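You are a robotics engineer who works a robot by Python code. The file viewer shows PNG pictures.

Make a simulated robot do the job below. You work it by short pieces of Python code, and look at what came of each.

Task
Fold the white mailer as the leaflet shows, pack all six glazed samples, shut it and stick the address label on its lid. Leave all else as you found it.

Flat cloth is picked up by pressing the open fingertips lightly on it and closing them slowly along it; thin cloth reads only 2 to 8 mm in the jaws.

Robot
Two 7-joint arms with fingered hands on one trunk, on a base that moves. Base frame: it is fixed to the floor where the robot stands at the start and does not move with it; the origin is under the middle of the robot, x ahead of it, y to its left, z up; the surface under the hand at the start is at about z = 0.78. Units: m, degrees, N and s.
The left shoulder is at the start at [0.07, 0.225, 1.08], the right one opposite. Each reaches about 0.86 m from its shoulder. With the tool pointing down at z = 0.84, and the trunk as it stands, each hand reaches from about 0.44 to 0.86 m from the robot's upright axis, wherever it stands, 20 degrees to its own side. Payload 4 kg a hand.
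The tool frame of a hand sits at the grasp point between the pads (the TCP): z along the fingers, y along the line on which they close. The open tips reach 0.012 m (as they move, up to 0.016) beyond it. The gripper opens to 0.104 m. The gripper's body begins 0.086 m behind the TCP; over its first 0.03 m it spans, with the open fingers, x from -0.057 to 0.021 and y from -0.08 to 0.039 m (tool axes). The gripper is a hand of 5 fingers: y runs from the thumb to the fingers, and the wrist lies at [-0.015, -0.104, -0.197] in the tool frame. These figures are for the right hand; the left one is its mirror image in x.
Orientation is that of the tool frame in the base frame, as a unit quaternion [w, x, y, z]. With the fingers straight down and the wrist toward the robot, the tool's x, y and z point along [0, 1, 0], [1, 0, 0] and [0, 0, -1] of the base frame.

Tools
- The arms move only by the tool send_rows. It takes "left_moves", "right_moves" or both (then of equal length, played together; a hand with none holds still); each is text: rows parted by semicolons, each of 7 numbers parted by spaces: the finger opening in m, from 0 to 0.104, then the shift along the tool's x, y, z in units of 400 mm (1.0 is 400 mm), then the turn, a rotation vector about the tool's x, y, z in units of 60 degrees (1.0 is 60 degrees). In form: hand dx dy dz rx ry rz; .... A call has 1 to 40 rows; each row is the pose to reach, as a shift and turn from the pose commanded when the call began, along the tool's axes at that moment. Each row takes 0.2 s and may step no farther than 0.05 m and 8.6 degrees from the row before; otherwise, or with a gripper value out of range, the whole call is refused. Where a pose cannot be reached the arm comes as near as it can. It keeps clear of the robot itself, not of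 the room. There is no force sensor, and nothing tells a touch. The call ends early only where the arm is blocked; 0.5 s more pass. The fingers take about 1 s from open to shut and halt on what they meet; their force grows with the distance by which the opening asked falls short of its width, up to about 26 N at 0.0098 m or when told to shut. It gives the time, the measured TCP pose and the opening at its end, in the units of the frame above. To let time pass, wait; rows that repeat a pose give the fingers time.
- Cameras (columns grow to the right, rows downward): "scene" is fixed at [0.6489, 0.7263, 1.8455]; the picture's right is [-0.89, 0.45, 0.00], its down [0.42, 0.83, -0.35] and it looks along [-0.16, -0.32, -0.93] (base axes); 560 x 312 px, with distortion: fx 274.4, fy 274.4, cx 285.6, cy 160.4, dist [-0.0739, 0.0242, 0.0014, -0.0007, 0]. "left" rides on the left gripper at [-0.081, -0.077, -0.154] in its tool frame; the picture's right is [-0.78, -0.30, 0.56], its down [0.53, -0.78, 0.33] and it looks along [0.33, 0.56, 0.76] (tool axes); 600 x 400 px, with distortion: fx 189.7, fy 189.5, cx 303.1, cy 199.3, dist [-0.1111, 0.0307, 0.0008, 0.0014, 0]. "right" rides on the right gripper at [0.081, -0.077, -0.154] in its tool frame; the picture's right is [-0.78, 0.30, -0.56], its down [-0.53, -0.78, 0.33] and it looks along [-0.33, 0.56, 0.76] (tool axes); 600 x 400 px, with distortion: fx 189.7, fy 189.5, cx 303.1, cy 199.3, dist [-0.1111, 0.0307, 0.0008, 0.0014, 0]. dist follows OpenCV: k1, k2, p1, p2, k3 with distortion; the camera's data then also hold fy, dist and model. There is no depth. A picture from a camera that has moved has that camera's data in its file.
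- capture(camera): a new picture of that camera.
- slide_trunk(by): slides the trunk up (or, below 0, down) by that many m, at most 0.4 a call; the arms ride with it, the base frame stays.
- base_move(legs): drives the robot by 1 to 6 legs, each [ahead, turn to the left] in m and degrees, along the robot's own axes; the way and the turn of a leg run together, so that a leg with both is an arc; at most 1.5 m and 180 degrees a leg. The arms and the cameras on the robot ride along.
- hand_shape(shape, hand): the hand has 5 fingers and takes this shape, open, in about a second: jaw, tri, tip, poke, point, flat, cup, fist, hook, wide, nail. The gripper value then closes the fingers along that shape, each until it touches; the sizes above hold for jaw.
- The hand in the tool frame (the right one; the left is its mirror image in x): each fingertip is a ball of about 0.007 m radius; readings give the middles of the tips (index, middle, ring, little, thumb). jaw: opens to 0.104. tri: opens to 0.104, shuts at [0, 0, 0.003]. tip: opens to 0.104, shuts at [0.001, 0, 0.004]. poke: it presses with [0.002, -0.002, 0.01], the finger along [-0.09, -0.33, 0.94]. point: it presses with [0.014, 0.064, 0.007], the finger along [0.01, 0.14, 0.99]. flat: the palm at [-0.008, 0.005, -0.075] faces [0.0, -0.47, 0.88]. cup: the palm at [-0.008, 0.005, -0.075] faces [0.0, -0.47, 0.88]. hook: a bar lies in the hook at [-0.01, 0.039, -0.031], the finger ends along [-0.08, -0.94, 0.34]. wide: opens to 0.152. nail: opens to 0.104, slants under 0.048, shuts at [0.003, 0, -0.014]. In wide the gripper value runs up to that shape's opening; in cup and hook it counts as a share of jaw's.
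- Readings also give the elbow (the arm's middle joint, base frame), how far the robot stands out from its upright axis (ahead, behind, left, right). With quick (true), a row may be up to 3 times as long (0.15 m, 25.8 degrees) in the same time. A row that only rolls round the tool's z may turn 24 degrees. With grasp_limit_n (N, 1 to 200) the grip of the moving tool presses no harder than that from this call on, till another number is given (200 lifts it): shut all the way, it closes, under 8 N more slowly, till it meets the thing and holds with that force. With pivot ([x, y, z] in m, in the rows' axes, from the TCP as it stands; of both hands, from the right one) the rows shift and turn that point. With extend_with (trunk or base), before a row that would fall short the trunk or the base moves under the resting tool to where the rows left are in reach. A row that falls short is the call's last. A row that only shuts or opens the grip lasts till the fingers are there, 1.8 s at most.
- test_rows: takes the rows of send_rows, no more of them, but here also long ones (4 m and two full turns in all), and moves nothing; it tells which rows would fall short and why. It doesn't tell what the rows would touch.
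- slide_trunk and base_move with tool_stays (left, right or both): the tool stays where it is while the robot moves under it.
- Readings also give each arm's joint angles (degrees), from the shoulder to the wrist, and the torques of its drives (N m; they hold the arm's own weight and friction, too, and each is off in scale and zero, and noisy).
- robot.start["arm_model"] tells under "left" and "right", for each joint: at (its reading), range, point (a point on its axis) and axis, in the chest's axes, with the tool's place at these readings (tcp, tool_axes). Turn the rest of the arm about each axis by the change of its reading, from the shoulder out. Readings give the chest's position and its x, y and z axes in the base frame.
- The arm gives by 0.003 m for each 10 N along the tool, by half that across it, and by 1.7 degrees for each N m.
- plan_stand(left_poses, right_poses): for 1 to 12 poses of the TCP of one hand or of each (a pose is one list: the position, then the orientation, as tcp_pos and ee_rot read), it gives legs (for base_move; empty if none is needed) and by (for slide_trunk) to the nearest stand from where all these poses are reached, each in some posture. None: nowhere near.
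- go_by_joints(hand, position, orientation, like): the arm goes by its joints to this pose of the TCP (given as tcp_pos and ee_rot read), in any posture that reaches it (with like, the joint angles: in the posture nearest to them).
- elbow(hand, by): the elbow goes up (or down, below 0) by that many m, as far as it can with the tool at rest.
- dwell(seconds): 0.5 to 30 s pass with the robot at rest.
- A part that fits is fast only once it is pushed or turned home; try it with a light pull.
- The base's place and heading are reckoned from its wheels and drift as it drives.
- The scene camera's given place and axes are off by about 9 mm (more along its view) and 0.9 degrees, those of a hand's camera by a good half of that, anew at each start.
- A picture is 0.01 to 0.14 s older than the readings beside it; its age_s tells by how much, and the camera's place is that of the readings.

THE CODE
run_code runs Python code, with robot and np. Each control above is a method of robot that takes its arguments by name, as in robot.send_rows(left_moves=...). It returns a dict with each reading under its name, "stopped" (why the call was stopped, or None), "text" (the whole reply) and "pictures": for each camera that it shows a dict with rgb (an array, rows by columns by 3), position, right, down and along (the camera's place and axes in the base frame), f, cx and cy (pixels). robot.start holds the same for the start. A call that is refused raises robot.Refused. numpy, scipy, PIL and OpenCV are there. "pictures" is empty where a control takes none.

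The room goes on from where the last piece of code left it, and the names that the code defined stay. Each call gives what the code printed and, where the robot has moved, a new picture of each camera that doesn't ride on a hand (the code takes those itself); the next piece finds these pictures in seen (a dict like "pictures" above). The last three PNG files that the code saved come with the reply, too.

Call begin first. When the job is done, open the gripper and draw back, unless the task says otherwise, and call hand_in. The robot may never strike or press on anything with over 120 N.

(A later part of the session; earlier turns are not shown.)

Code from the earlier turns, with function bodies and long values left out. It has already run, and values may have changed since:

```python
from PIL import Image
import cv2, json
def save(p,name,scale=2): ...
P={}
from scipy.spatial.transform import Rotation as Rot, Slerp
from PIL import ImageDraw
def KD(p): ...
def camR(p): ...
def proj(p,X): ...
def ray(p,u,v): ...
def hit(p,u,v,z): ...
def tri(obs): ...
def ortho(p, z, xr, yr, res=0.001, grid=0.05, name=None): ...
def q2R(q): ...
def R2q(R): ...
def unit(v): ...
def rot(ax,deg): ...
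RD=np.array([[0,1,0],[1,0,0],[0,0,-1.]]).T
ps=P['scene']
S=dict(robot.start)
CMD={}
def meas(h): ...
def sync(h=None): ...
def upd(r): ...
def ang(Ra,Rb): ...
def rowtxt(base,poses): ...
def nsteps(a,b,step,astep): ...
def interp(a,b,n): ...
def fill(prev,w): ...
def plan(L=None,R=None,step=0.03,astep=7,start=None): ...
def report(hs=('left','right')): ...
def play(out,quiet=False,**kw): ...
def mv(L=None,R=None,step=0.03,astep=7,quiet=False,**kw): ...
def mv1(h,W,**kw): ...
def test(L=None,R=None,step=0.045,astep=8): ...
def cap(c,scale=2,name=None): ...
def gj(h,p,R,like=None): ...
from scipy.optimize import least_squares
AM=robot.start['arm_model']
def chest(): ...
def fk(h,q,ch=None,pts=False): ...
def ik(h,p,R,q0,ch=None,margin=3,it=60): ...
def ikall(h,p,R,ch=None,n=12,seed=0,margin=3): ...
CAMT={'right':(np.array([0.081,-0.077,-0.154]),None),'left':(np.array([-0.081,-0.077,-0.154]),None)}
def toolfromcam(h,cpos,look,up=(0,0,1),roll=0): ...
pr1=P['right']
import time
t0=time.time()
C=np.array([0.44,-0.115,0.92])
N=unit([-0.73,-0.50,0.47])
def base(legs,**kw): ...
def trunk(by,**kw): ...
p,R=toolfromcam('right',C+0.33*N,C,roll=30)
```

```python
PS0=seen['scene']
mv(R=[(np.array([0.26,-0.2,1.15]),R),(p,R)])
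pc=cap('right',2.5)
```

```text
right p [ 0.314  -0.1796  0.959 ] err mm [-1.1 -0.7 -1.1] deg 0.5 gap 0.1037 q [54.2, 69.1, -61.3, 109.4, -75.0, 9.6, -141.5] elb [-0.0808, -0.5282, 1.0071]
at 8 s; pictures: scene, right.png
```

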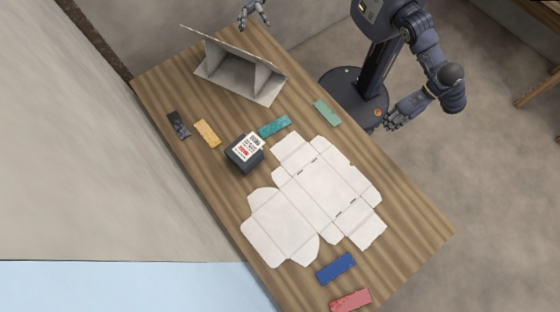

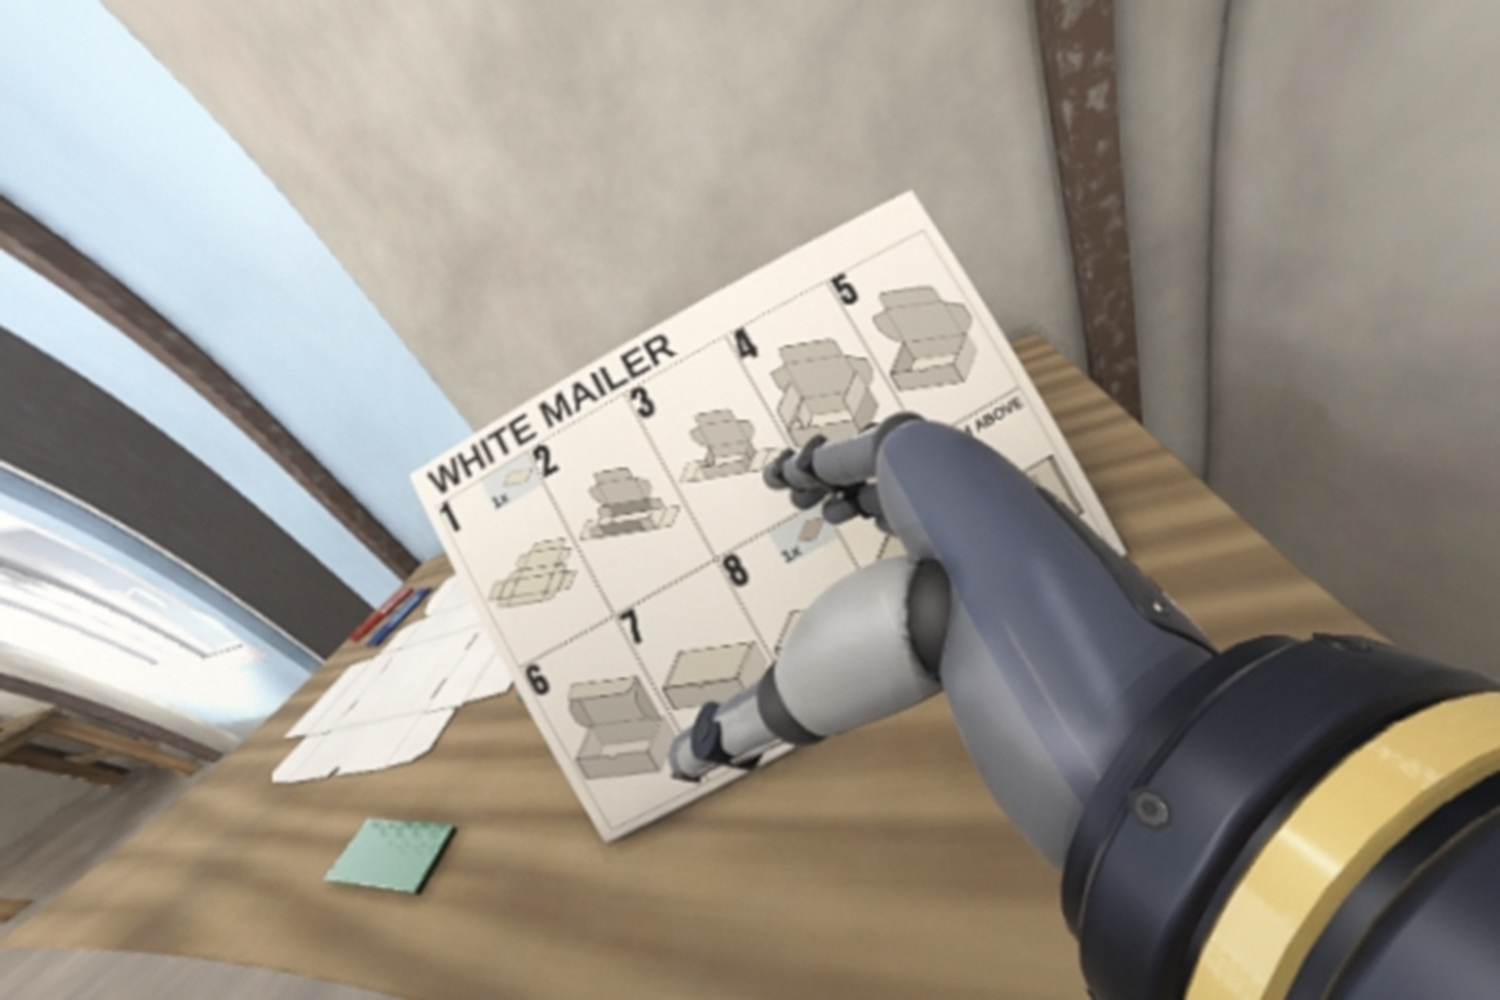

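```python
def shape(h,s):
    r=upd(robot.hand_shape(shape=s,hand=h)); CMD[h][2]=0.104; print(h,s,S[h+'_finger_gap'],S[h+'_fingertips'])
cs=np.array([(411,475),(912,190),(1128,555),(608,842)])/2.5
TL,e=tri([(pr1,226/2,664/2),(pc,*cs[0])]); BL,e2=tri([(pr1,291/2,778/2),(pc,*cs[3])]); print(TL,e,BL,e2)
def res(x):
    u=np.array([np.cos(x[0]),np.sin(x[0]),0])*x[1]
    return (proj(pc,[TL+u,BL+u])-cs[1:3]).ravel()
sol=least_squares(res,[-1,0.43]); print(sol.x,sol.fun)
U=np.array([np.cos(sol.x[0]),np.sin(sol.x[0]),0]); LW=sol.x[1]; V=unit(BL-TL); LH=np.linalg.norm(BL-TL); N=unit(np.cross(V,U)); print(U,V,N,LW,LH)
def rect(p,O,U,V,ur,vr,res=0.0004,name=None):
    us=np.arange(ur[0],ur[1],res); vs=np.arange(vr[0],vr[1],res); A,B=np.meshgrid(us,vs)
    X=O+A.reshape(-1,1)*U+B.reshape(-1,1)*V
    uv=proj(p,X).astype(np.float32)
    im=cv2.remap(p['rgb'],uv[:,0].reshape(A.shape),uv[:,1].reshape(A.shape),cv2.INTER_LANCZOS4)
    if name: Image.fromarray(im).save(name)
    return im
rect(pc,TL,U,V,(-0.01,LW+0.01),(-0.01,LH+0.01),0.0003,'leaf0.png')
shape('right','fist')
def viewpose(h,target,cpos,uv,roll):
    # the ray of pixel uv points at target
    pp=P[h]; d_t=CAMT[h][1]@(camR(pp).T@ray(pp,*uv))
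    z=unit(target-cpos); 
    R0=Rot.align_vectors([z],[d_t])[0].as_matrix()
    # roll reference: picture's right as level as possible
    r=R0@CAMT[h][1][:,0]; r=unit(r-z*(r@z)); x=unit(np.cross(z,[0,0,1.]))
    a=np.degrees(np.arctan2(np.cross(r,x)@z,r@x))
    R=rot(z,a+roll)@R0
    return cpos-R@CAMT[h][0],R
HB=np.array([[x,y,z] for x in(-0.058,0.028) for y in(-0.052,0.041) for z in(-0.129,-0.012)]+[[-0.015,-0.104,-0.197]])
for (u,v) in [(0.1,0.11),(0.32,0.11),(0.1,0.23),(0.32,0.23)]:
  for roll in [-30,0,30,60]:
    T=TL+u*U+v*V
    p,R=viewpose('right',T,T+0.19*N,(180,130),roll)
    B=p+HB@R.T
    qs=ikall('right',p,R,n=3)
    print(u,v,roll,p,'clear %.3f zmin %.3f'%(((B-TL)@N).min(),B[:,2].min()),len(qs),qs[0].round() if qs else None, fk('right',qs[0],pts=True)[2][3] if qs else None)
```

```text
[0.374  0.1006 1.0497] [0.001912216813663094, 0.0019122168136630363] [0.2493 0.0162 0.7867] [0.0009252529102638874, 0.0009252529102639079]
[-0.9876  0.4221] [-0.8946 -0.483   0.5324 -0.2027]
[ 0.5507 -0.8347  0.    ] [-0.4114 -0.2784 -0.8679] [-0.7245 -0.478   0.4967] 0.42209814250961525 0.3030204153598332
right fist 0.0003 [[0.0051, -0.0043, -0.057], [-0.0102, -0.008, -0.0525], [-0.0251, -0.0103, -0.0606], [-0.0368, -0.0109, -0.06], [0.0205, 0.0231, -0.0215]]
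0.1 0.11 -30 [ 0.397  -0.1561  0.9428] clear 0.032 zmin 0.931 2 [  82.   48.  -80.  105. -145.   55. -120.] [ 0.0389 -0.4548  1.0478]
0.1 0.11 0 [ 0.352  -0.1396  0.8931] clear 0.032 zmin 0.872 3 [  75.   49.  -77.  110. -141.   61.  -94.] [ 0.0284 -0.4602  1.0211]
0.1 0.11 30 [ 0.3052 -0.096   0.8667] clear 0.032 zmin 0.834 3 [  66.   47.  -70.  116. -137.   67.  -69.] [ 0.0256 -0.452   0.9867]
0.1 0.11 60 [ 0.2692 -0.0371  0.8709] clear 0.032 zmin 0.818 2 [  59.   41.  -64.  119. -133.   72.  -42.] [ 0.0319 -0.4281  0.9518]
0.32 0.11 -30 [ 0.5182 -0.3398  0.9428] clear 0.032 zmin 0.931 2 [-63. 144.  31.  63.   1.   6. 129.] [ 0.0556 -0.4089  1.186 ]
0.32 0.11 0 [ 0.4731 -0.3232  0.8931] clear 0.032 zmin 0.872 3 [  81.   52.  -80.   71. -106.   38. -140.] [ 0.0225 -0.4699  1.0445]
0.32 0.11 30 [ 0.4263 -0.2796  0.8667] clear 0.032 zmin 0.834 3 [  79.   55.  -82.   81. -103.   44. -109.] [ 0.0072 -0.482   1.0394]
0.32 0.11 60 [ 0.3903 -0.2207  0.8709] clear 0.032 zmin 0.818 3 [ 76.  56. -79.  89. -98.  48. -80.] [ 0.0012 -0.4854  1.0316]
0.1 0.23 -30 [ 0.3477 -0.1895  0.8387] clear 0.032 zmin 0.827 2 [  54.   54.  -66.  113. -161.   51. -120.] [-0.0217 -0.4808  0.9635]
0.1 0.23 0 [ 0.3026 -0.173   0.7889] clear 0.032 zmin 0.768 2 [  53.   56.  -71.  116. -158.   54.  -91.] [-0.0314 -0.4865  0.9619]
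0.1 0.23 30 [ 0.2558 -0.1294  0.7626] clear 0.032 zmin 0.730 3 [  44.   53.  -65.  120. -153.   59.  -68.] [-0.0426 -0.4771  0.9298]
0.1 0.23 60 [ 0.2198 -0.0705  0.7667] clear 0.032 zmin 0.713 2 [  36.   48.  -60.  123. -148.   62.  -44.] [-0.0472 -0.4551  0.8935]
0.32 0.23 -30 [ 0.4688 -0.3732  0.8387] clear 0.032 zmin 0.827 3 [  71.   56.  -79.   72. -108.   20. -169.] [-0.0048 -0.4869  1.0168]
0.32 0.23 0 [ 0.4238 -0.3566  0.7889] clear 0.032 zmin 0.768 2 [  65.   59.  -76.   77. -111.   27. -139.] [-0.0229 -0.4952  1.0013]
0.32 0.23 30 [ 0.377  -0.313   0.7626] clear 0.032 zmin 0.730 3 [  68.   62.  -86.   85. -107.   29. -108.] [-0.0326 -0.5039  1.012 ]
0.32 0.23 60 [ 0.341  -0.2541  0.7667] clear 0.032 zmin 0.713 3 [  64.   63.  -83.   93. -102.   34.  -82.] [-0.0408 -0.5069  1.0055]
at 9 s; pictures: scene, leaf0.png
```

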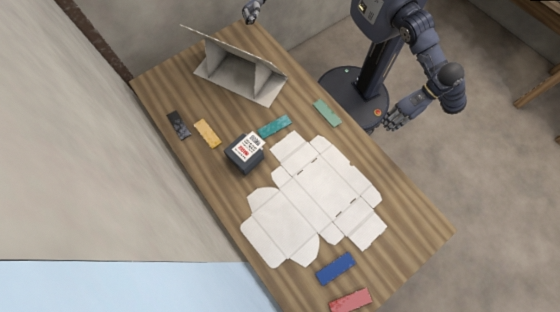

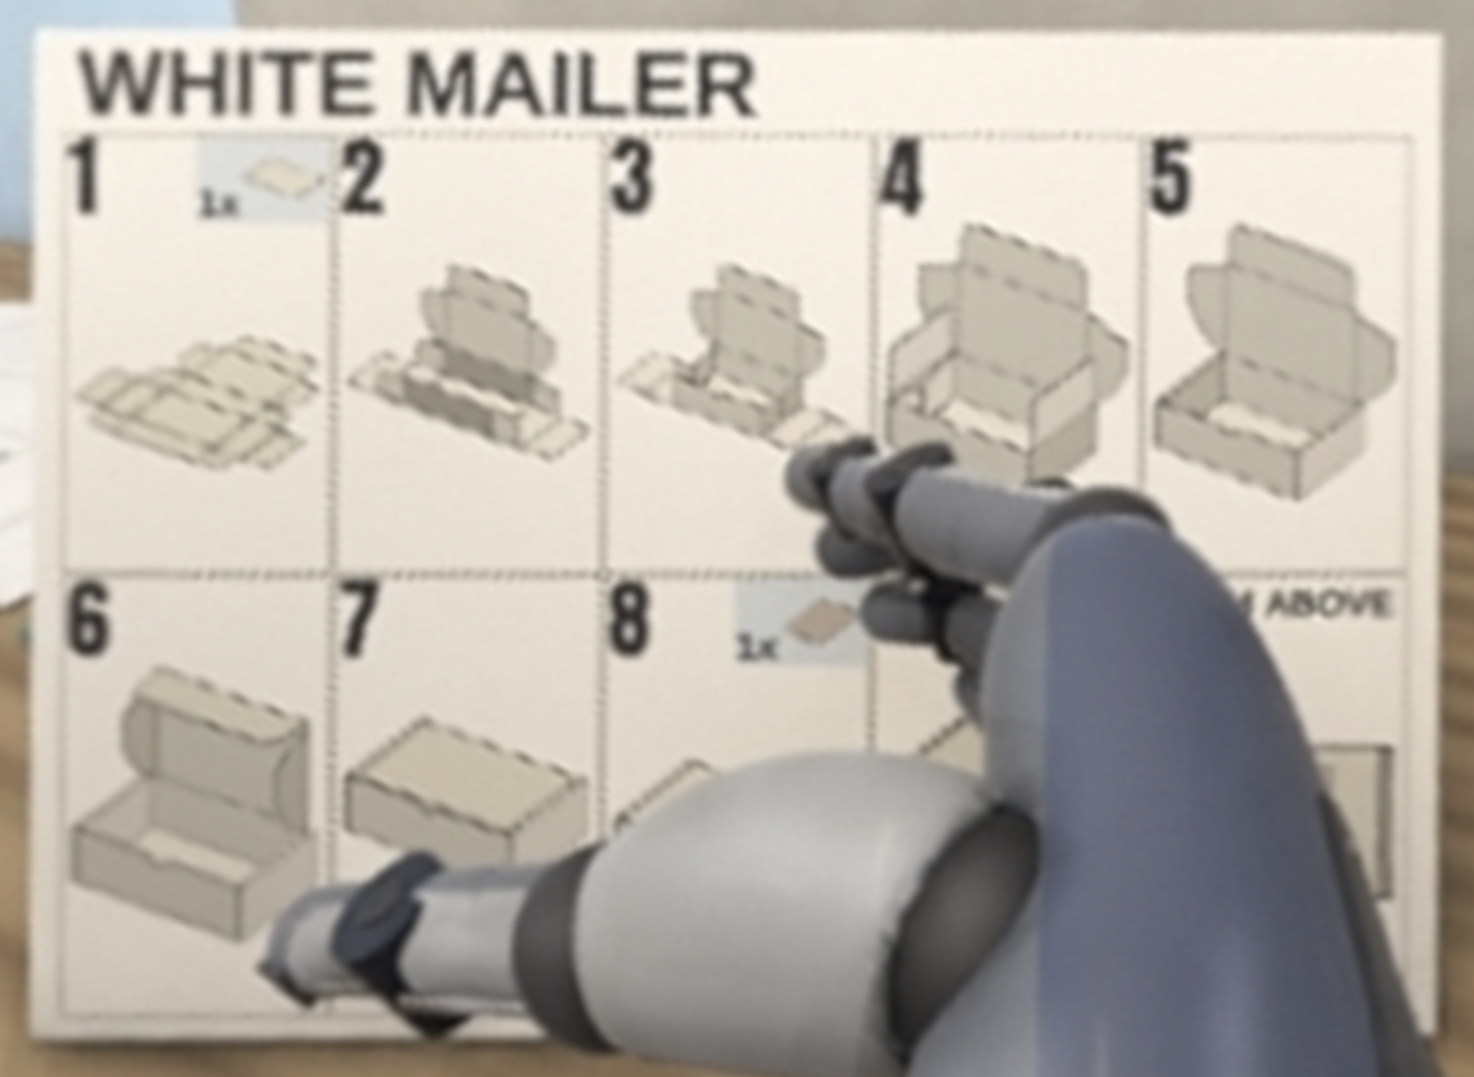

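```python
CMD['right'][2]=0.0
views=[]
for (u,v) in [(0.11,0.15),(0.33,0.19)]:
    T=TL+u*U+v*V
    p,R=viewpose('right',T,T+0.2*N,(180,130),-25)
    print(p,(p+HB@R.T)[:,2].min())
    mv(R=[(p+0.04*N,R),(p,R)],step=0.025)
    views.append(cap('right',0))
    mv(R=[(p+0.05*N,R)],quiet=True)
for i,v in enumerate(views): rect(v,TL,U,V,(-0.01,LW+0.01),(-0.01,LH+0.01),0.0003,'leaf%d.png'%(i+1))
```

```text
[ 0.372  -0.1798  0.9037] 0.8898020267364088
right p [ 0.3733 -0.1787  0.9042] err mm [1.3 1.1 0.5] deg 0.1 gap 0.0003 q [71.3, 52.5, -73.6, 109.6, -148.3, 54.1, -117.5] elb [0.0137, -0.4727, 1.0188]
[ 0.4767 -0.3746  0.869 ] 0.8550852760361831
right p [ 0.4785 -0.375   0.8716] err mm [ 1.8 -0.4  2.6] deg 0.1 gap 0.0003 q [73.6, 55.2, -76.3, 69.9, -103.8, 25.9, -169.9] elb [0.0045, -0.486, 1.0286]
at 16 s; pictures: scene, leaf1.png, leaf2.png
```

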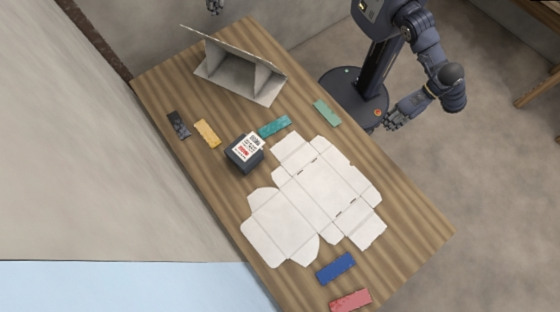

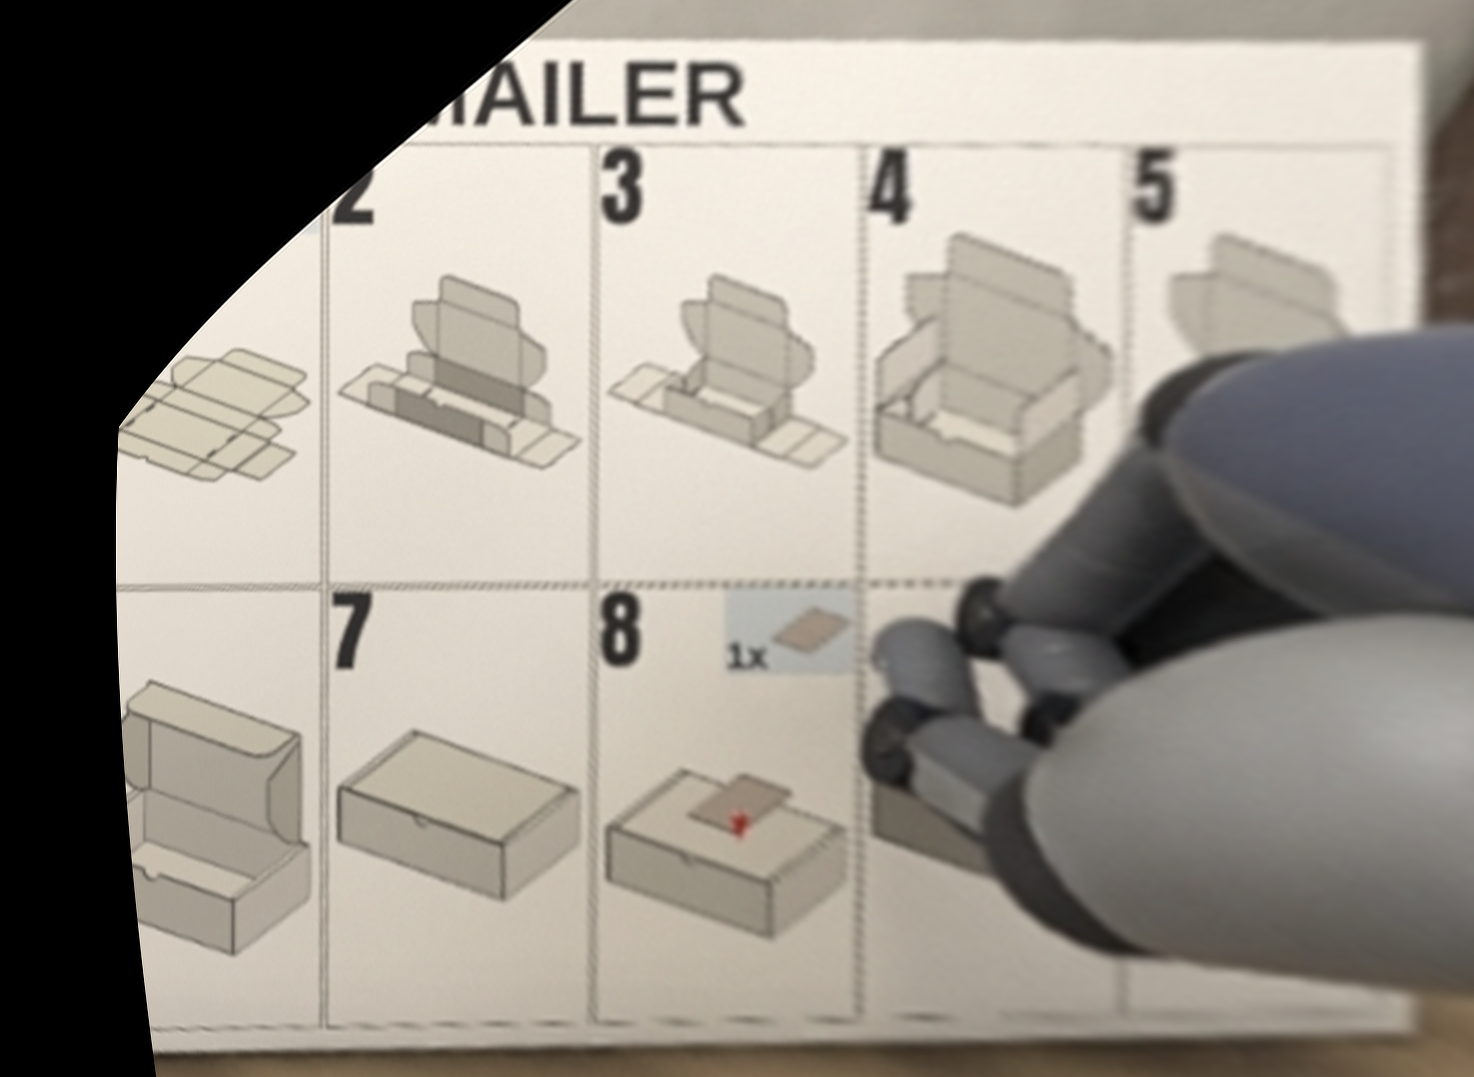

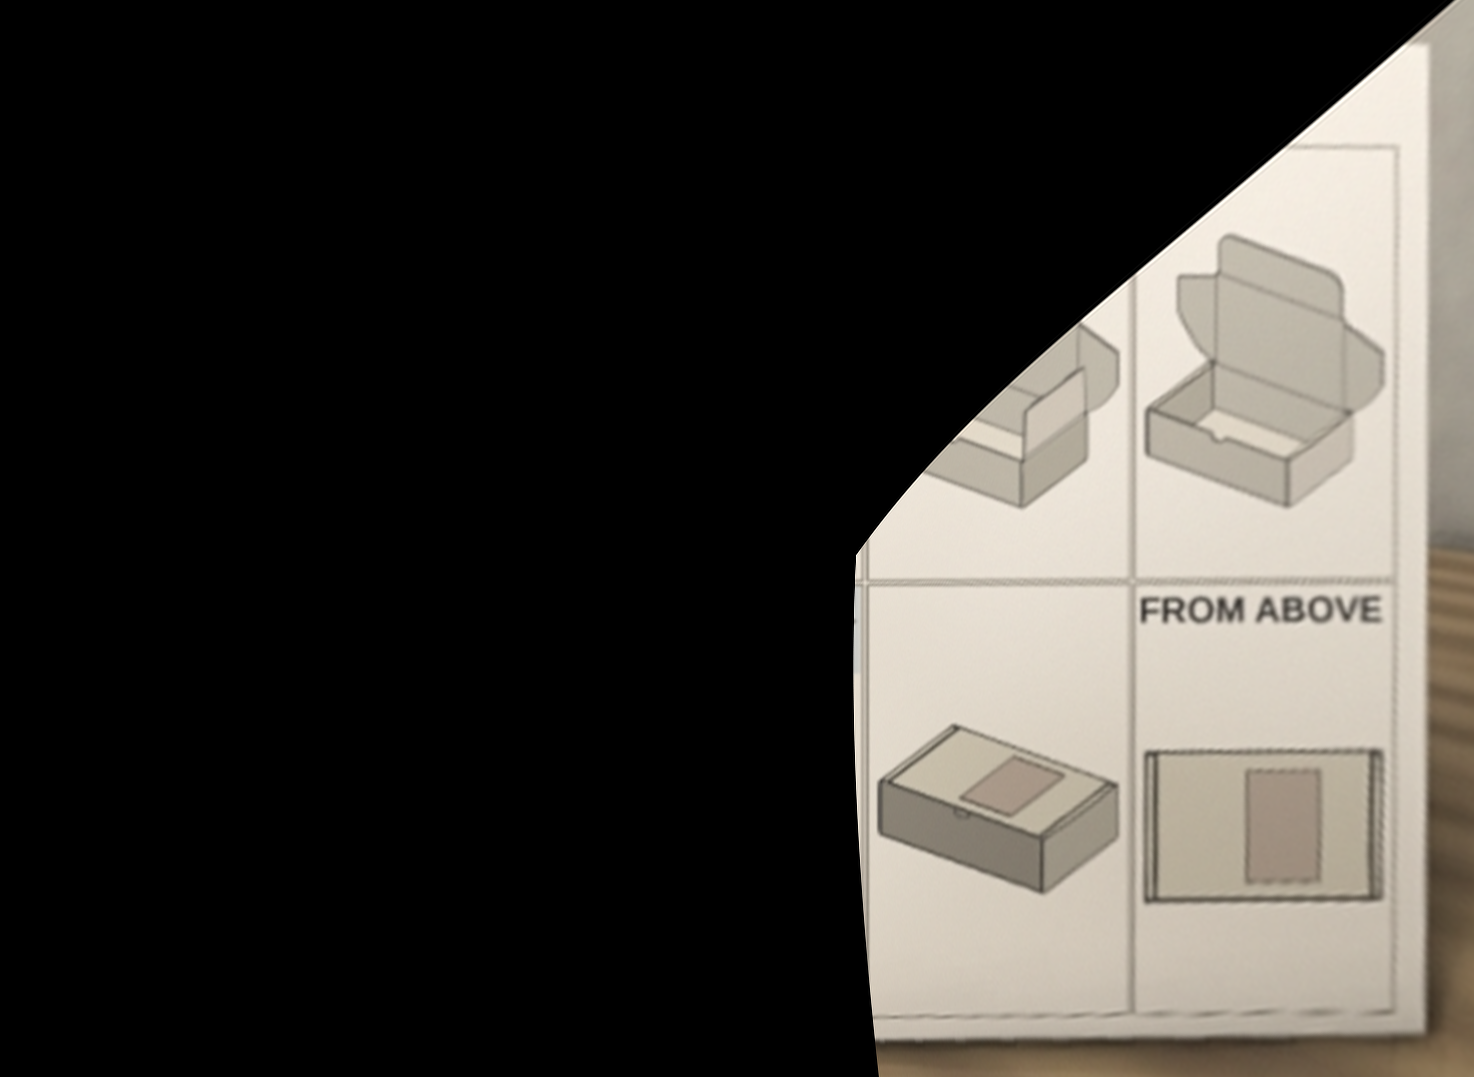

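```python
mv(R=[(np.array([0.25,-0.35,1.05]),)],quiet=True)
trunk(0.22)
shape('right','jaw')
cp,cR=chest()
for h,s in (('right',-1),('left',1)):
    p=cp+np.array([0.42,0.22*s,-0.15])
    for q in ikall(h,p,RD,n=10): print(h,q.round(),fk(h,q,pts=True)[2][3]-cp)
```

```text
stopped None chest [-0.2655, -0.0001, 1.2983]
left p [0.0621 0.4878 1.2218] err mm [0. 0. 0.] deg 0.0 gap 0.1036 q [-14.2, 62.8, 65.4, 123.1, 81.5, -108.0, 8.3] elb [-0.2236, 0.523, 1.1673]
right p [ 0.2469 -0.3498  1.2691] err mm [0. 0. 0.] deg 0.0 gap 0.0003 q [89.1, 89.8, -67.5, 122.7, -104.2, 52.2, -146.9] elb [-0.1727, -0.5547, 1.3056]
right jaw 0.0914 [[0.0067, 0.0546, 0.0045], [-0.0107, 0.0494, 0.0041], [-0.0285, 0.0537, 0.0018], [-0.0427, 0.0462, -0.0138], [0.0022, -0.056, 0.003]]
left [-26. 128.  30. 141.  69. -53.  87.] [0.1782 0.4785 0.1822]
left [  94.   68.  -83.  141. -116.   85. -107.] [0.2088 0.5244 0.0133]
left [-24. 132.  26. 141.  69. -50.  89.] [0.1753 0.466  0.2   ]
left [ -17.  144.   16.  141. -113.   37.  -83.] [0.1674 0.4149 0.2522]
at 23 s; pictures: scene
```

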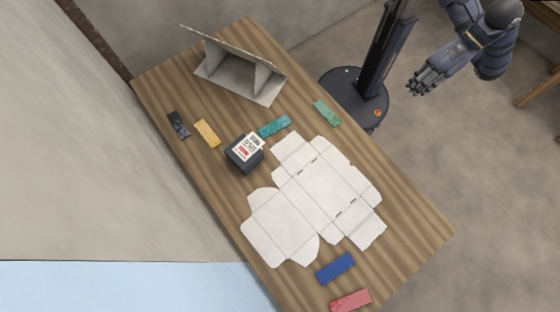

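```python
ch=(np.array([0,0,1.3]),np.eye(3))
for h,s in (('right',-1),('left',1)):
  for pp in [(0.5,0.1*s,0.8),(0.5,0.25*s,1.1)]:
    qs=ikall(h,pp,RD,ch=ch,n=10)
    for q in qs[:7]: print(h,pp,q.round(),fk(h,q,ch,pts=True)[2][3])
print(S['text'])
```

```text
right (0.5, -0.1, 0.8) [  72.   25. -125.   96. -161.   58.  -68.] [ 0.3573 -0.3508  1.1958]
right (0.5, -0.1, 0.8) [  72.   25. -125.   96. -161.   58.  -68.] [ 0.3573 -0.3509  1.1957]
right (0.5, -0.1, 0.8) [ -1. -20.  -1.  96. -19. -58.  -2.] [ 0.0849 -0.1137  0.9892]
right (0.5, -0.1, 0.8) [ -1. -14.  -6.  96. -17. -60.   5.] [ 0.0864 -0.1415  0.9807]
right (0.5, -0.1, 0.8) [ -0. -12.  -8.  96. -17. -60.   7.] [ 0.0877 -0.1526  0.978 ]
right (0.5, -0.25, 1.1) [  79.   66.  -78.  126. -125.   75. -118.] [ 0.2186 -0.5194  1.2761]
right (0.5, -0.25, 1.1) [  90.   67.  -91.  126. -123.   72. -115.] [ 0.2186 -0.5204  1.2998]
right (0.5, -0.25, 1.1) [ 43.  53. -33. 126.  46. -94.  47.] [ 0.222  -0.4826  1.1591]
right (0.5, -0.25, 1.1) [ -33.  144.   14.  126. -123.   31.  -83.] [ 0.2333 -0.4151  1.5156]
left (0.5, 0.1, 0.8) [ 13.  18. -41.  96.  -4. -67.  45.] [0.1556 0.3122 0.993 ]
left (0.5, 0.1, 0.8) [  72.   25. -125.   96. -161.   58.  -68.] [0.3576 0.3503 1.1964]
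left (0.5, 0.1, 0.8) [ -1. -20.  -1.  96. -19. -58.  -2.] [0.0851 0.1134 0.9892]
left (0.5, 0.1, 0.8) [ -1. -14.  -6.  96. -17. -60.   5.] [0.0866 0.1413 0.9807]
left (0.5, 0.1, 0.8) [ -0. -12.  -8.  96. -16. -60.   7.] [0.0878 0.1524 0.9781]
left (0.5, 0.25, 1.1) [-41. 129.  30. 126.  61. -45.  83.] [0.2253 0.475  1.4503]
left (0.5, 0.25, 1.1) [  90.   67.  -91.  126. -123.   71. -115.] [0.2184 0.5201 1.2998]
left (0.5, 0.25, 1.1) [ 42.  53. -33. 126.  46. -94.  47.] [0.2218 0.4821 1.1587]
left (0.5, 0.25, 1.1) [ -33.  144.   14.  126. -123.   31.  -83.] [0.2333 0.4147 1.5158]
t: 22.6
left_tcp_pos: [0.0619, 0.4877, 1.2223]
left_ee_rot: [0.0, 0.706, 0.708, 0.0]
left_finger_gap: 0.1036
left_shape: jaw
left_fingertips: [[-0.0059, 0.0578, 0.003], [0.0112, 0.0582, 0.0049], [0.0287, 0.0603, -0.0007], [0.0434, 0.057, -0.0188], [-0.0007, -0.0595, 0.0019]]
left_joint angles: [-14.2, 62.8, 65.4, 123.1, 81.6, -108.0, 8.3]
left_joint torques: [1.64, 14.56, 3.9, 1.19, -0.06, 0.92, -0.03]
left_elbow: [-0.2213, 0.5267, 1.1669]
right_tcp_pos: [0.2467, -0.3498, 1.2695]
right_ee_rot: [0.11, 0.637, 0.741, 0.18]
right_finger_gap: 0.0914
right_shape: jaw
right_fingertips: [[0.0067, 0.0546, 0.0045], [-0.0107, 0.0494, 0.0041], [-0.0285, 0.0537, 0.0018], [-0.0427, 0.0462, -0.0138], [0.0022, -0.056, 0.003]]
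right_joint angles: [89.2, 89.8, -67.5, 122.7, -104.2, 52.2, -147.0]
right_joint torques: [5.67, -1.17, 6.65, -1.08, -0.71, -0.57, 0.09]
right_elbow: [-0.1727, -0.5547, 1.3056]
trunk travel left (down, up): [-0.795, 0.145]
robot x, y, heading: [-0.2657, -0.0029, -0.0]
stands out: [0.574, 0.27, 0.592, 0.621]
chest position: [-0.2658, -0.0002, 1.2984]
chest axes: [[1.0, 0.0033, -0.0001], [-0.0033, 1.0, 0.0], [0.0001, 0.0, 1.0]]
at 23 s; pictures: none, as the robot has not moved
```

```python
cp,cR=chest()
RN=rot([0,1,0],-30)@RD
gj('right',cp+[0.50,-0.24,-0.12],RN,like=[15,20,-15,115,10,-60,15])
gj('left',cp+[0.50,0.24,-0.12],RN,like=[15,20,-15,115,10,-60,15])
print(S['stands out'])
```

```text
right p [ 0.234  -0.2403  1.1779] err mm [-0.2 -0.1 -0.5] deg 0.0 gap 0.0972 q [37.3, 64.1, -33.2, 143.0, 22.9, -78.3, 61.9] elb [-0.0854, -0.517, 1.1906]
left p [0.235  0.2402 1.1786] err mm [0.8 0.4 0.2] deg 0.2 gap 0.1036 q [55.5, 70.0, -52.9, 142.6, 24.3, -75.1, 70.4] elb [-0.0835, 0.5296, 1.2369]
[0.563, 0.27, 0.6, 0.592]
at 32 s; pictures: scene
```

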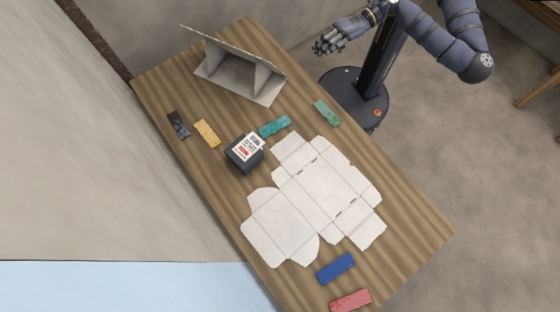

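```python
print(S['left_tcp_pos'],S['right_tcp_pos'])
if S['right_tcp_pos'][2]>1.15 and S['left_tcp_pos'][2]>1.15:
    base([[0,77],[0.465,0],[0,-64]])
    cap('left'); cap('right')
```

```text
[0.235, 0.2402, 1.1786] [0.2348, -0.2405, 1.1786]
stopped None base [-0.1661, 0.4632, 12.1] chest [-0.1652, 0.4614, 1.2998]
left p [0.2742 0.7983 1.1785] err mm [0. 0. 0.] deg 0.0 gap 0.1036 q [55.3, 70.1, -52.7, 142.6, 24.4, -75.0, 70.4] elb [-0.0987, 1.0173, 1.2376]
right p [0.3724 0.3294 1.1791] err mm [0. 0. 0.] deg 0.0 gap 0.0972 q [38.1, 63.9, -32.9, 142.9, 23.9, -78.7, 61.4] elb [0.1152, -0.009, 1.1849]
at 42 s; pictures: scene, left.png, right.png
```

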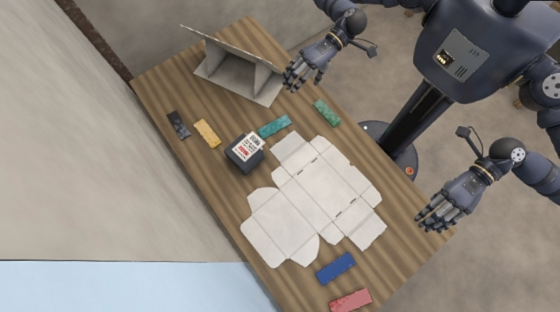

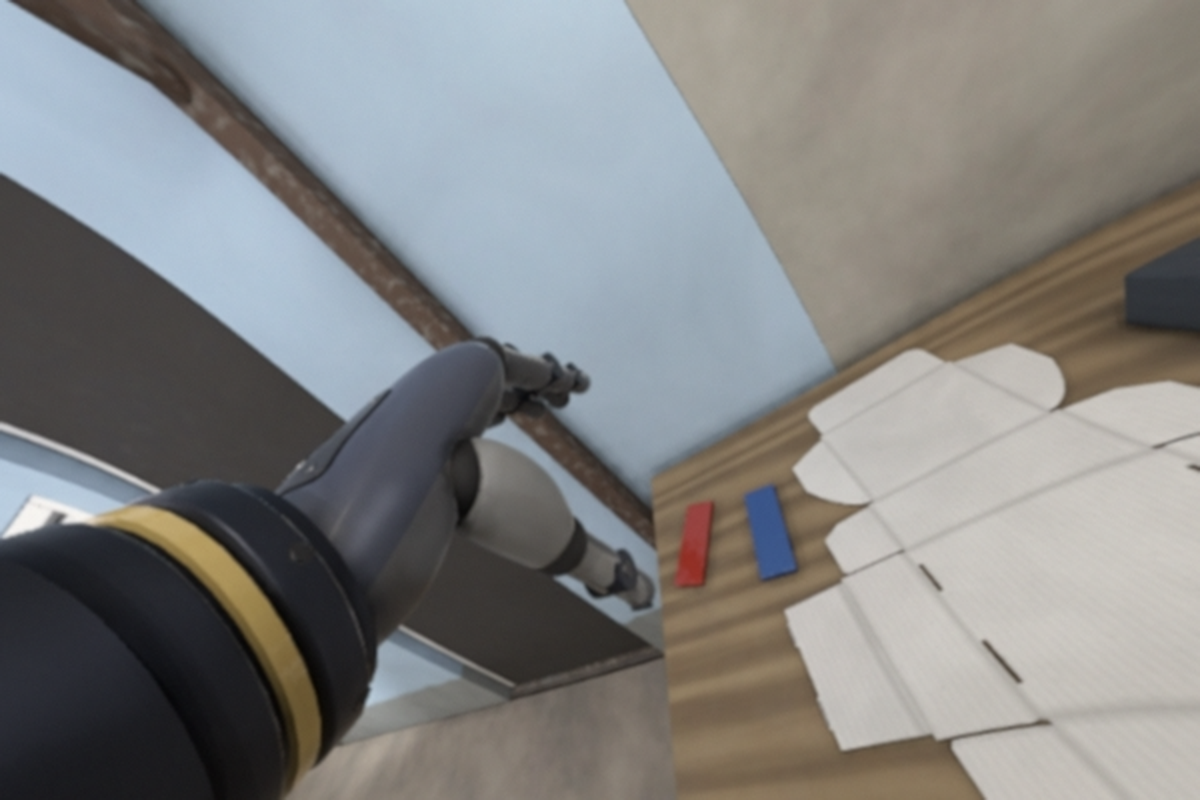

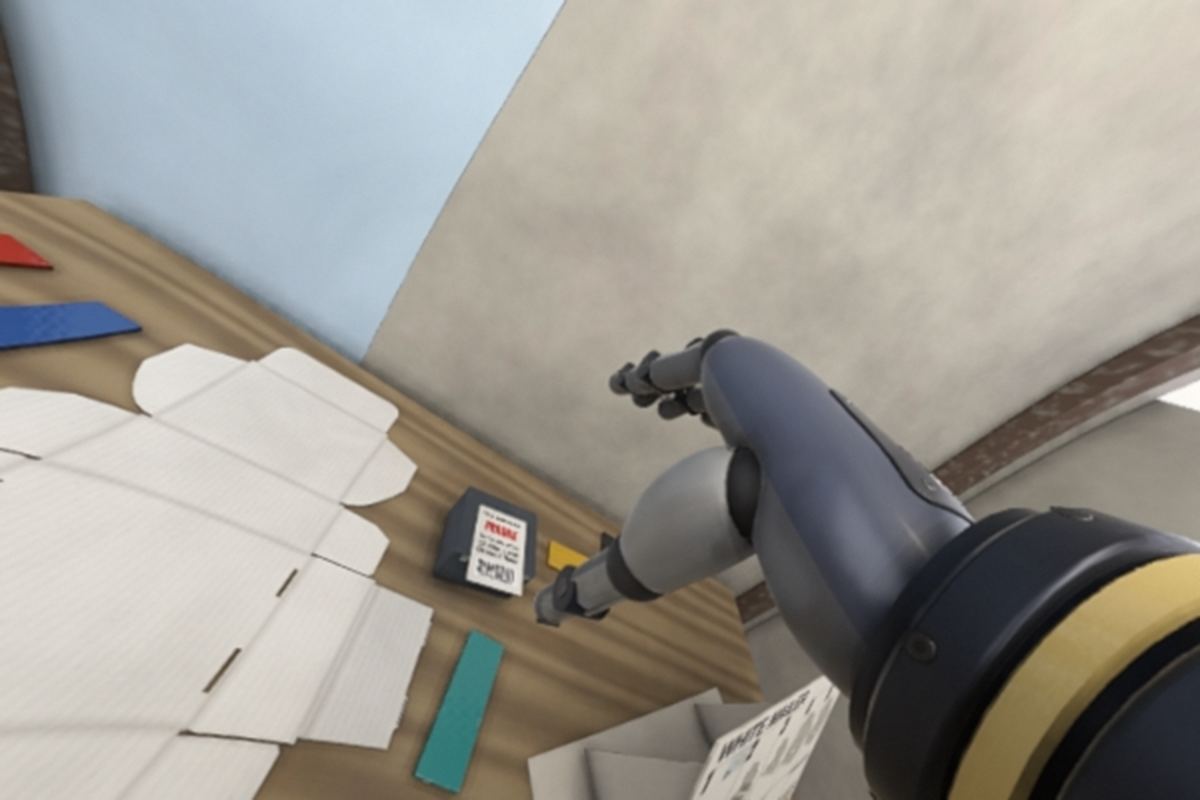

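```python
WO=np.array([0.37,0.57,0.777]); WYAW=13.0; WRm=rot([0,0,1],WYAW)
def Wp(*p): 
    p=np.array(p[0] if len(p)==1 else p,float); return WO+p@WRm.T
def toW(p): return (np.array(p,float)-WO)@WRm
def WR(R): return WRm@R
def tool(h,yaw=0,pitch=0,roll=0):
    # start from fingers straight down; pitch>0 swings the fingers forward; roll>0 swings them to the left; then yaw about the vertical
    return WRm@rot([0,0,1],yaw)@rot([1,0,0],roll)@rot([0,1,0],-pitch)@RD
PARK={'right':(Wp(-0.05,-0.33,0.30),tool('right',0,15)),'left':(Wp(-0.05,0.33,0.30),tool('left',0,15))}
test(L=[PARK['left']],R=[PARK['right']])
mv(L=[PARK['left']],R=[PARK['right']])
CV={'left':[],'right':[]}
def viewset(h):
    s=1 if h=='left' else -1
    return [(Wp(0.0,0.20*s,0.17),tool(h,-s*30,0)),(Wp(-0.05,0.10*s,0.12),tool(h,-s*10,-10)),(Wp(0.05,0.12*s,0.12),tool(h,-s*70,0)),(Wp(0.12,0.15*s,0.15),tool(h,0,-10)),(Wp(-0.1,0.0,0.15),tool(h,-s*45,10))]
test(R=viewset('right')); test(L=viewset('left'))
```

```text
4 rows: every row is in reach
left fingertips at the last pose, as now bent (base frame): [[0.304, 0.887, 1.089], [0.301, 0.904, 1.088], [0.297, 0.92, 1.092], [0.286, 0.933, 1.11], [0.192, 0.867, 1.06]]
right fingertips at the last pose, as now bent (base frame): [[0.449, 0.254, 1.087], [0.456, 0.238, 1.087], [0.458, 0.222, 1.091], [0.455, 0.204, 1.109], [0.341, 0.223, 1.058]]
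left p [0.2503 0.8791 1.0756] err mm [ 3.3 -1.2 -1.4] deg 0.2 gap 0.1036 q [45.4, 82.8, -56.0, 131.8, 33.2, -55.6, 65.3] elb [-0.1609, 1.0234, 1.2653]
right p [0.3974 0.2373 1.0752] err mm [ 1.9  0.1 -1.8] deg 0.5 gap 0.0972 q [23.0, 81.6, -32.1, 128.5, 36.8, -52.1, 57.2] elb [0.0544, -0.0542, 1.2533]
32 rows: every row is in reach
right fingertips at the last pose, as now bent (base frame): [[0.298, 0.597, 0.933], [0.314, 0.591, 0.932], [0.328, 0.581, 0.936], [0.339, 0.568, 0.955], [0.243, 0.497, 0.913]]
32 rows: every row is in reach
left fingertips at the last pose, as now bent (base frame): [[0.319, 0.512, 0.934], [0.329, 0.525, 0.933], [0.338, 0.54, 0.937], [0.341, 0.556, 0.955], [0.224, 0.578, 0.914]]
at 47 s; pictures: scene
```

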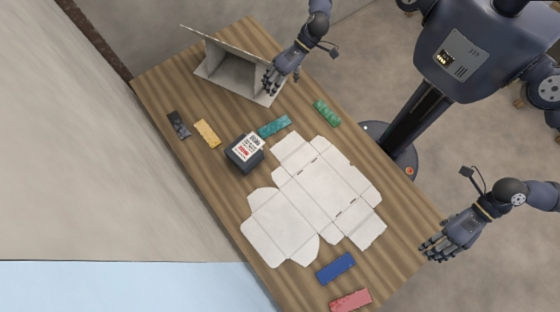

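```python
for h in ['right','left']:
    for w in viewset(h):
        mv1(h,[w],step=0.04,astep=8)
        upd(robot.dwell(seconds=0.5))
        pc=cap(h,0); pc['tcp']=meas(h); CV[h].append(pc)
    mv1(h,[PARK[h]],step=0.04,astep=8)
PS1=cap('scene',0)
def mont(ps,name,cols=3,scale=1):
    ims=[p['rgb'] if isinstance(p,dict) else np.array(p) for p in ps]; H,Wd=ims[0].shape[:2]
    rows=(len(ims)+cols-1)//cols; M=np.zeros((rows*H,cols*Wd,3),np.uint8)
    for i,im in enumerate(ims): M[i//cols*H:i//cols*H+im.shape[0],i%cols*Wd:i%cols*Wd+im.shape[1]]=im
    I=Image.fromarray(M); I=I.resize((int(I.width*scale),int(I.height*scale)),Image.LANCZOS); I.save(name)
mont(CV['right'],'r.png'); mont(CV['left'],'l.png')
```

```text
right p [0.4166 0.3732 0.9446] err mm [ 1.6 -1.9 -2.4] deg 0.2 gap 0.0972 q [39.7, 49.5, -50.7, 102.6, 52.8, -57.1, 12.0] elb [0.1509, 0.0495, 1.1327]
right p [0.3439 0.4622 0.8944] err mm [ 0.1  0.9 -2.6] deg 0.1 gap 0.0972 q [36.4, 31.3, -56.6, 105.1, 27.9, -79.8, 45.7] elb [0.1603, 0.1381, 1.0717]
right p [0.4465 0.463  0.8975] err mm [ 0.8 -1.3  0.5] deg 0.3 gap 0.0972 q [50.6, 29.9, -57.2, 69.8, 82.0, -59.8, -47.8] elb [0.2106, 0.1609, 1.1217]
right p [0.5216 0.4493 0.928 ] err mm [ 0.9 -1.5  1. ] deg 0.3 gap 0.0972 q [57.3, 22.7, -59.2, 66.6, 40.3, -69.6, 37.0] elb [0.2357, 0.2005, 1.1395]
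right p [0.2712 0.5455 0.9249] err mm [-1.4 -2.  -2.1] deg 0.3 gap 0.0972 q [37.4, 36.4, -69.0, 117.2, 25.2, -53.0, 31.4] elb [0.1575, 0.1169, 1.0845]
right p [0.3972 0.2335 1.0783] err mm [ 1.7 -3.7  1.3] deg 0.4 gap 0.0972 q [33.1, 83.6, -42.4, 128.1, 38.2, -50.7, 58.2] elb [0.0566, -0.0589, 1.2647]
left p [0.3284 0.7609 0.9448] err mm [ 3.4 -4.  -2.2] deg 0.2 gap 0.1036 q [51.9, 52.6, -68.7, 105.1, 50.8, -51.8, 25.5] elb [-0.0273, 0.9759, 1.1694]
left p [0.2993 0.6556 0.8987] err mm [ 0.5 -0.6  1.7] deg 0.5 gap 0.1036 q [47.9, 34.1, -71.9, 105.7, 32.2, -76.9, 59.1] elb [0.03, 0.9061, 1.1119]
left p [0.3918 0.6971 0.8958] err mm [ 0.1 -1.1 -1.2] deg 0.5 gap 0.1036 q [57.8, 32.6, -72.2, 71.8, 88.8, -51.4, -42.0] elb [0.0612, 0.9063, 1.1474]
left p [0.4532 0.7433 0.9263] err mm [ 0.   0.2 -0.7] deg 0.4 gap 0.1036 q [64.1, 25.2, -74.0, 67.8, 47.6, -65.4, 46.7] elb [0.1008, 0.8731, 1.1716]
left p [0.2699 0.5457 0.9246] err mm [-2.7 -1.8 -2.4] deg 0.4 gap 0.1036 q [50.6, 35.7, -84.9, 117.0, 19.6, -52.5, 48.7] elb [0.0296, 0.9144, 1.1248]
left p [0.2458 0.8804 1.0772] err mm [-1.2  0.1  0.2] deg 0.3 gap 0.1036 q [53.4, 84.3, -64.9, 132.2, 32.9, -54.3, 67.1] elb [-0.1675, 1.0241, 1.2777]
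at 83 s; pictures: scene, r.png, l.png
```

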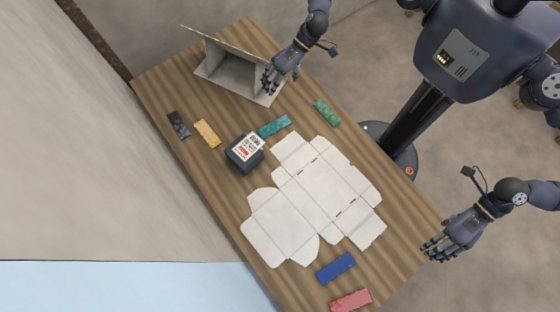

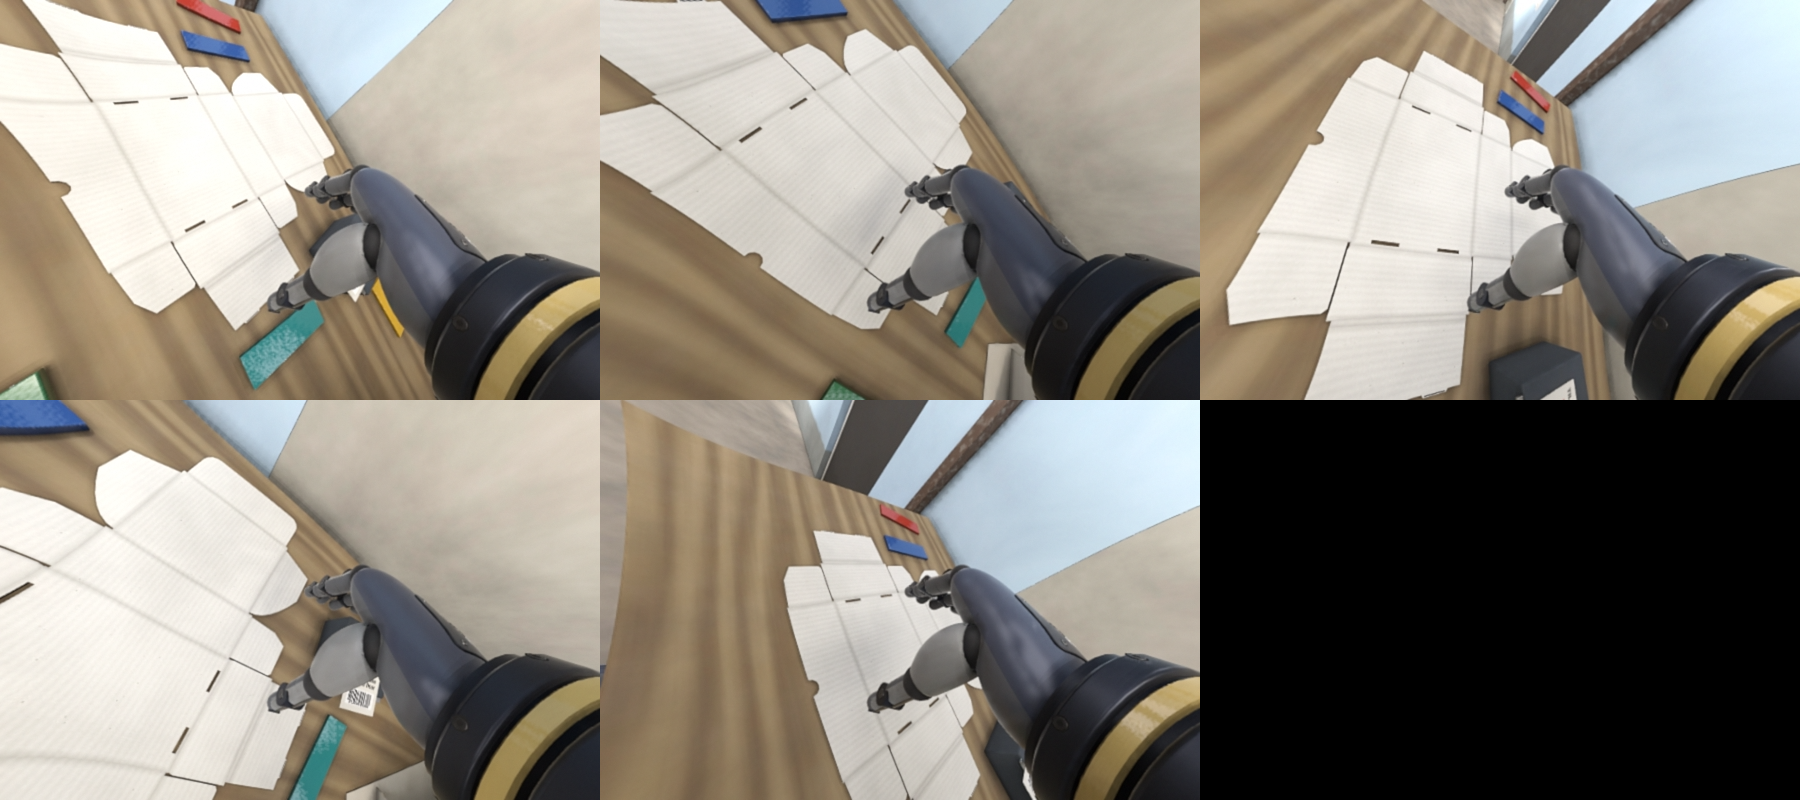

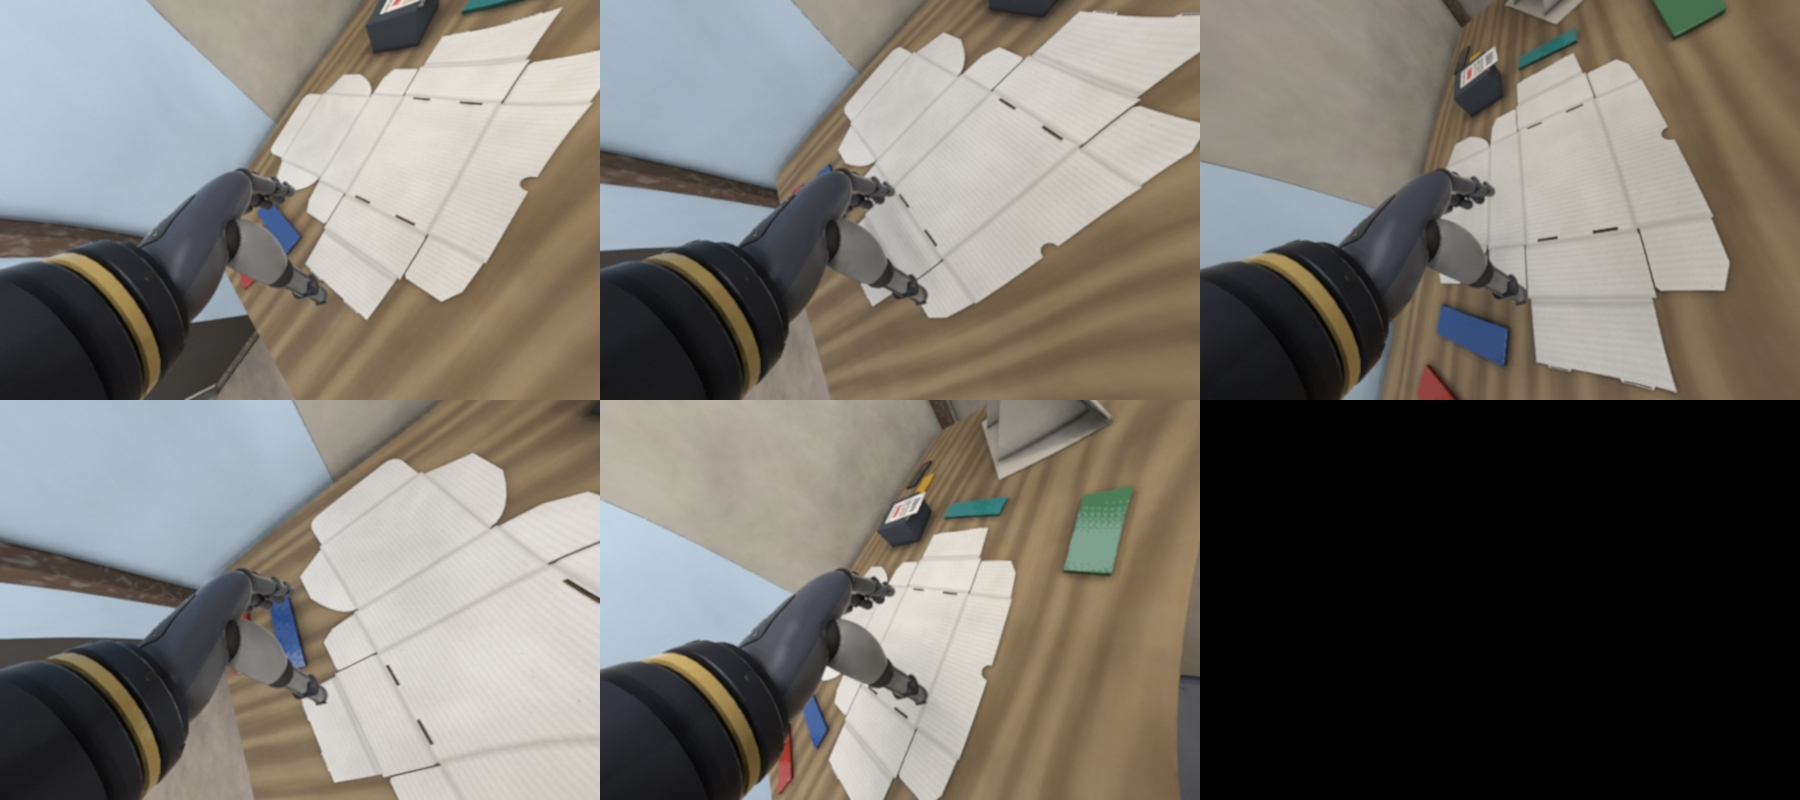

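```python
def orthoW(p,z=0.0,xr=(-0.2,0.42),yr=(-0.45,0.45),res=0.0007,grid=0.05,name=None,raw=False):
    xs=np.arange(xr[1],xr[0],-res); ys=np.arange(yr[1],yr[0],-res)
    Y,X=np.meshgrid(ys,xs)
    uv=proj(p,Wp(np.stack([X.ravel(),Y.ravel(),np.full(X.size,z)],1))).astype(np.float32)
    im=cv2.remap(p['rgb'],uv[:,0].reshape(X.shape),uv[:,1].reshape(X.shape),cv2.INTER_CUBIC)
    if raw: return im
    I=Image.fromarray(im)
    if grid:
        d=ImageDraw.Draw(I,'RGBA')
        for x in np.arange(np.ceil(xr[0]/grid)*grid,xr[1],grid):
            r=(xr[1]-x)/res; d.line([(0,r),(I.width,r)],fill=(255,0,0,50)); d.text((2,r),'%.2f'%x,fill=(0,60,255,255))
        for y in np.arange(np.ceil(yr[0]/grid)*grid,yr[1],grid):
            c=(yr[1]-y)/res; d.line([(c,0),(c,I.height)],fill=(255,0,0,50)); d.text((c,2),'%.2f'%y,fill=(0,60,255,255))
    if name: I.save(name)
    return I
orthoW(CV['right'][0],0.002,res=0.0006,name='a.png'); orthoW(CV['left'][0],0.002,res=0.0006,name='b.png'); orthoW(CV['left'][2],0.002,res=0.0006,name='c.png')
```

```text
at 83 s; pictures: a.png, b.png, c.png
```

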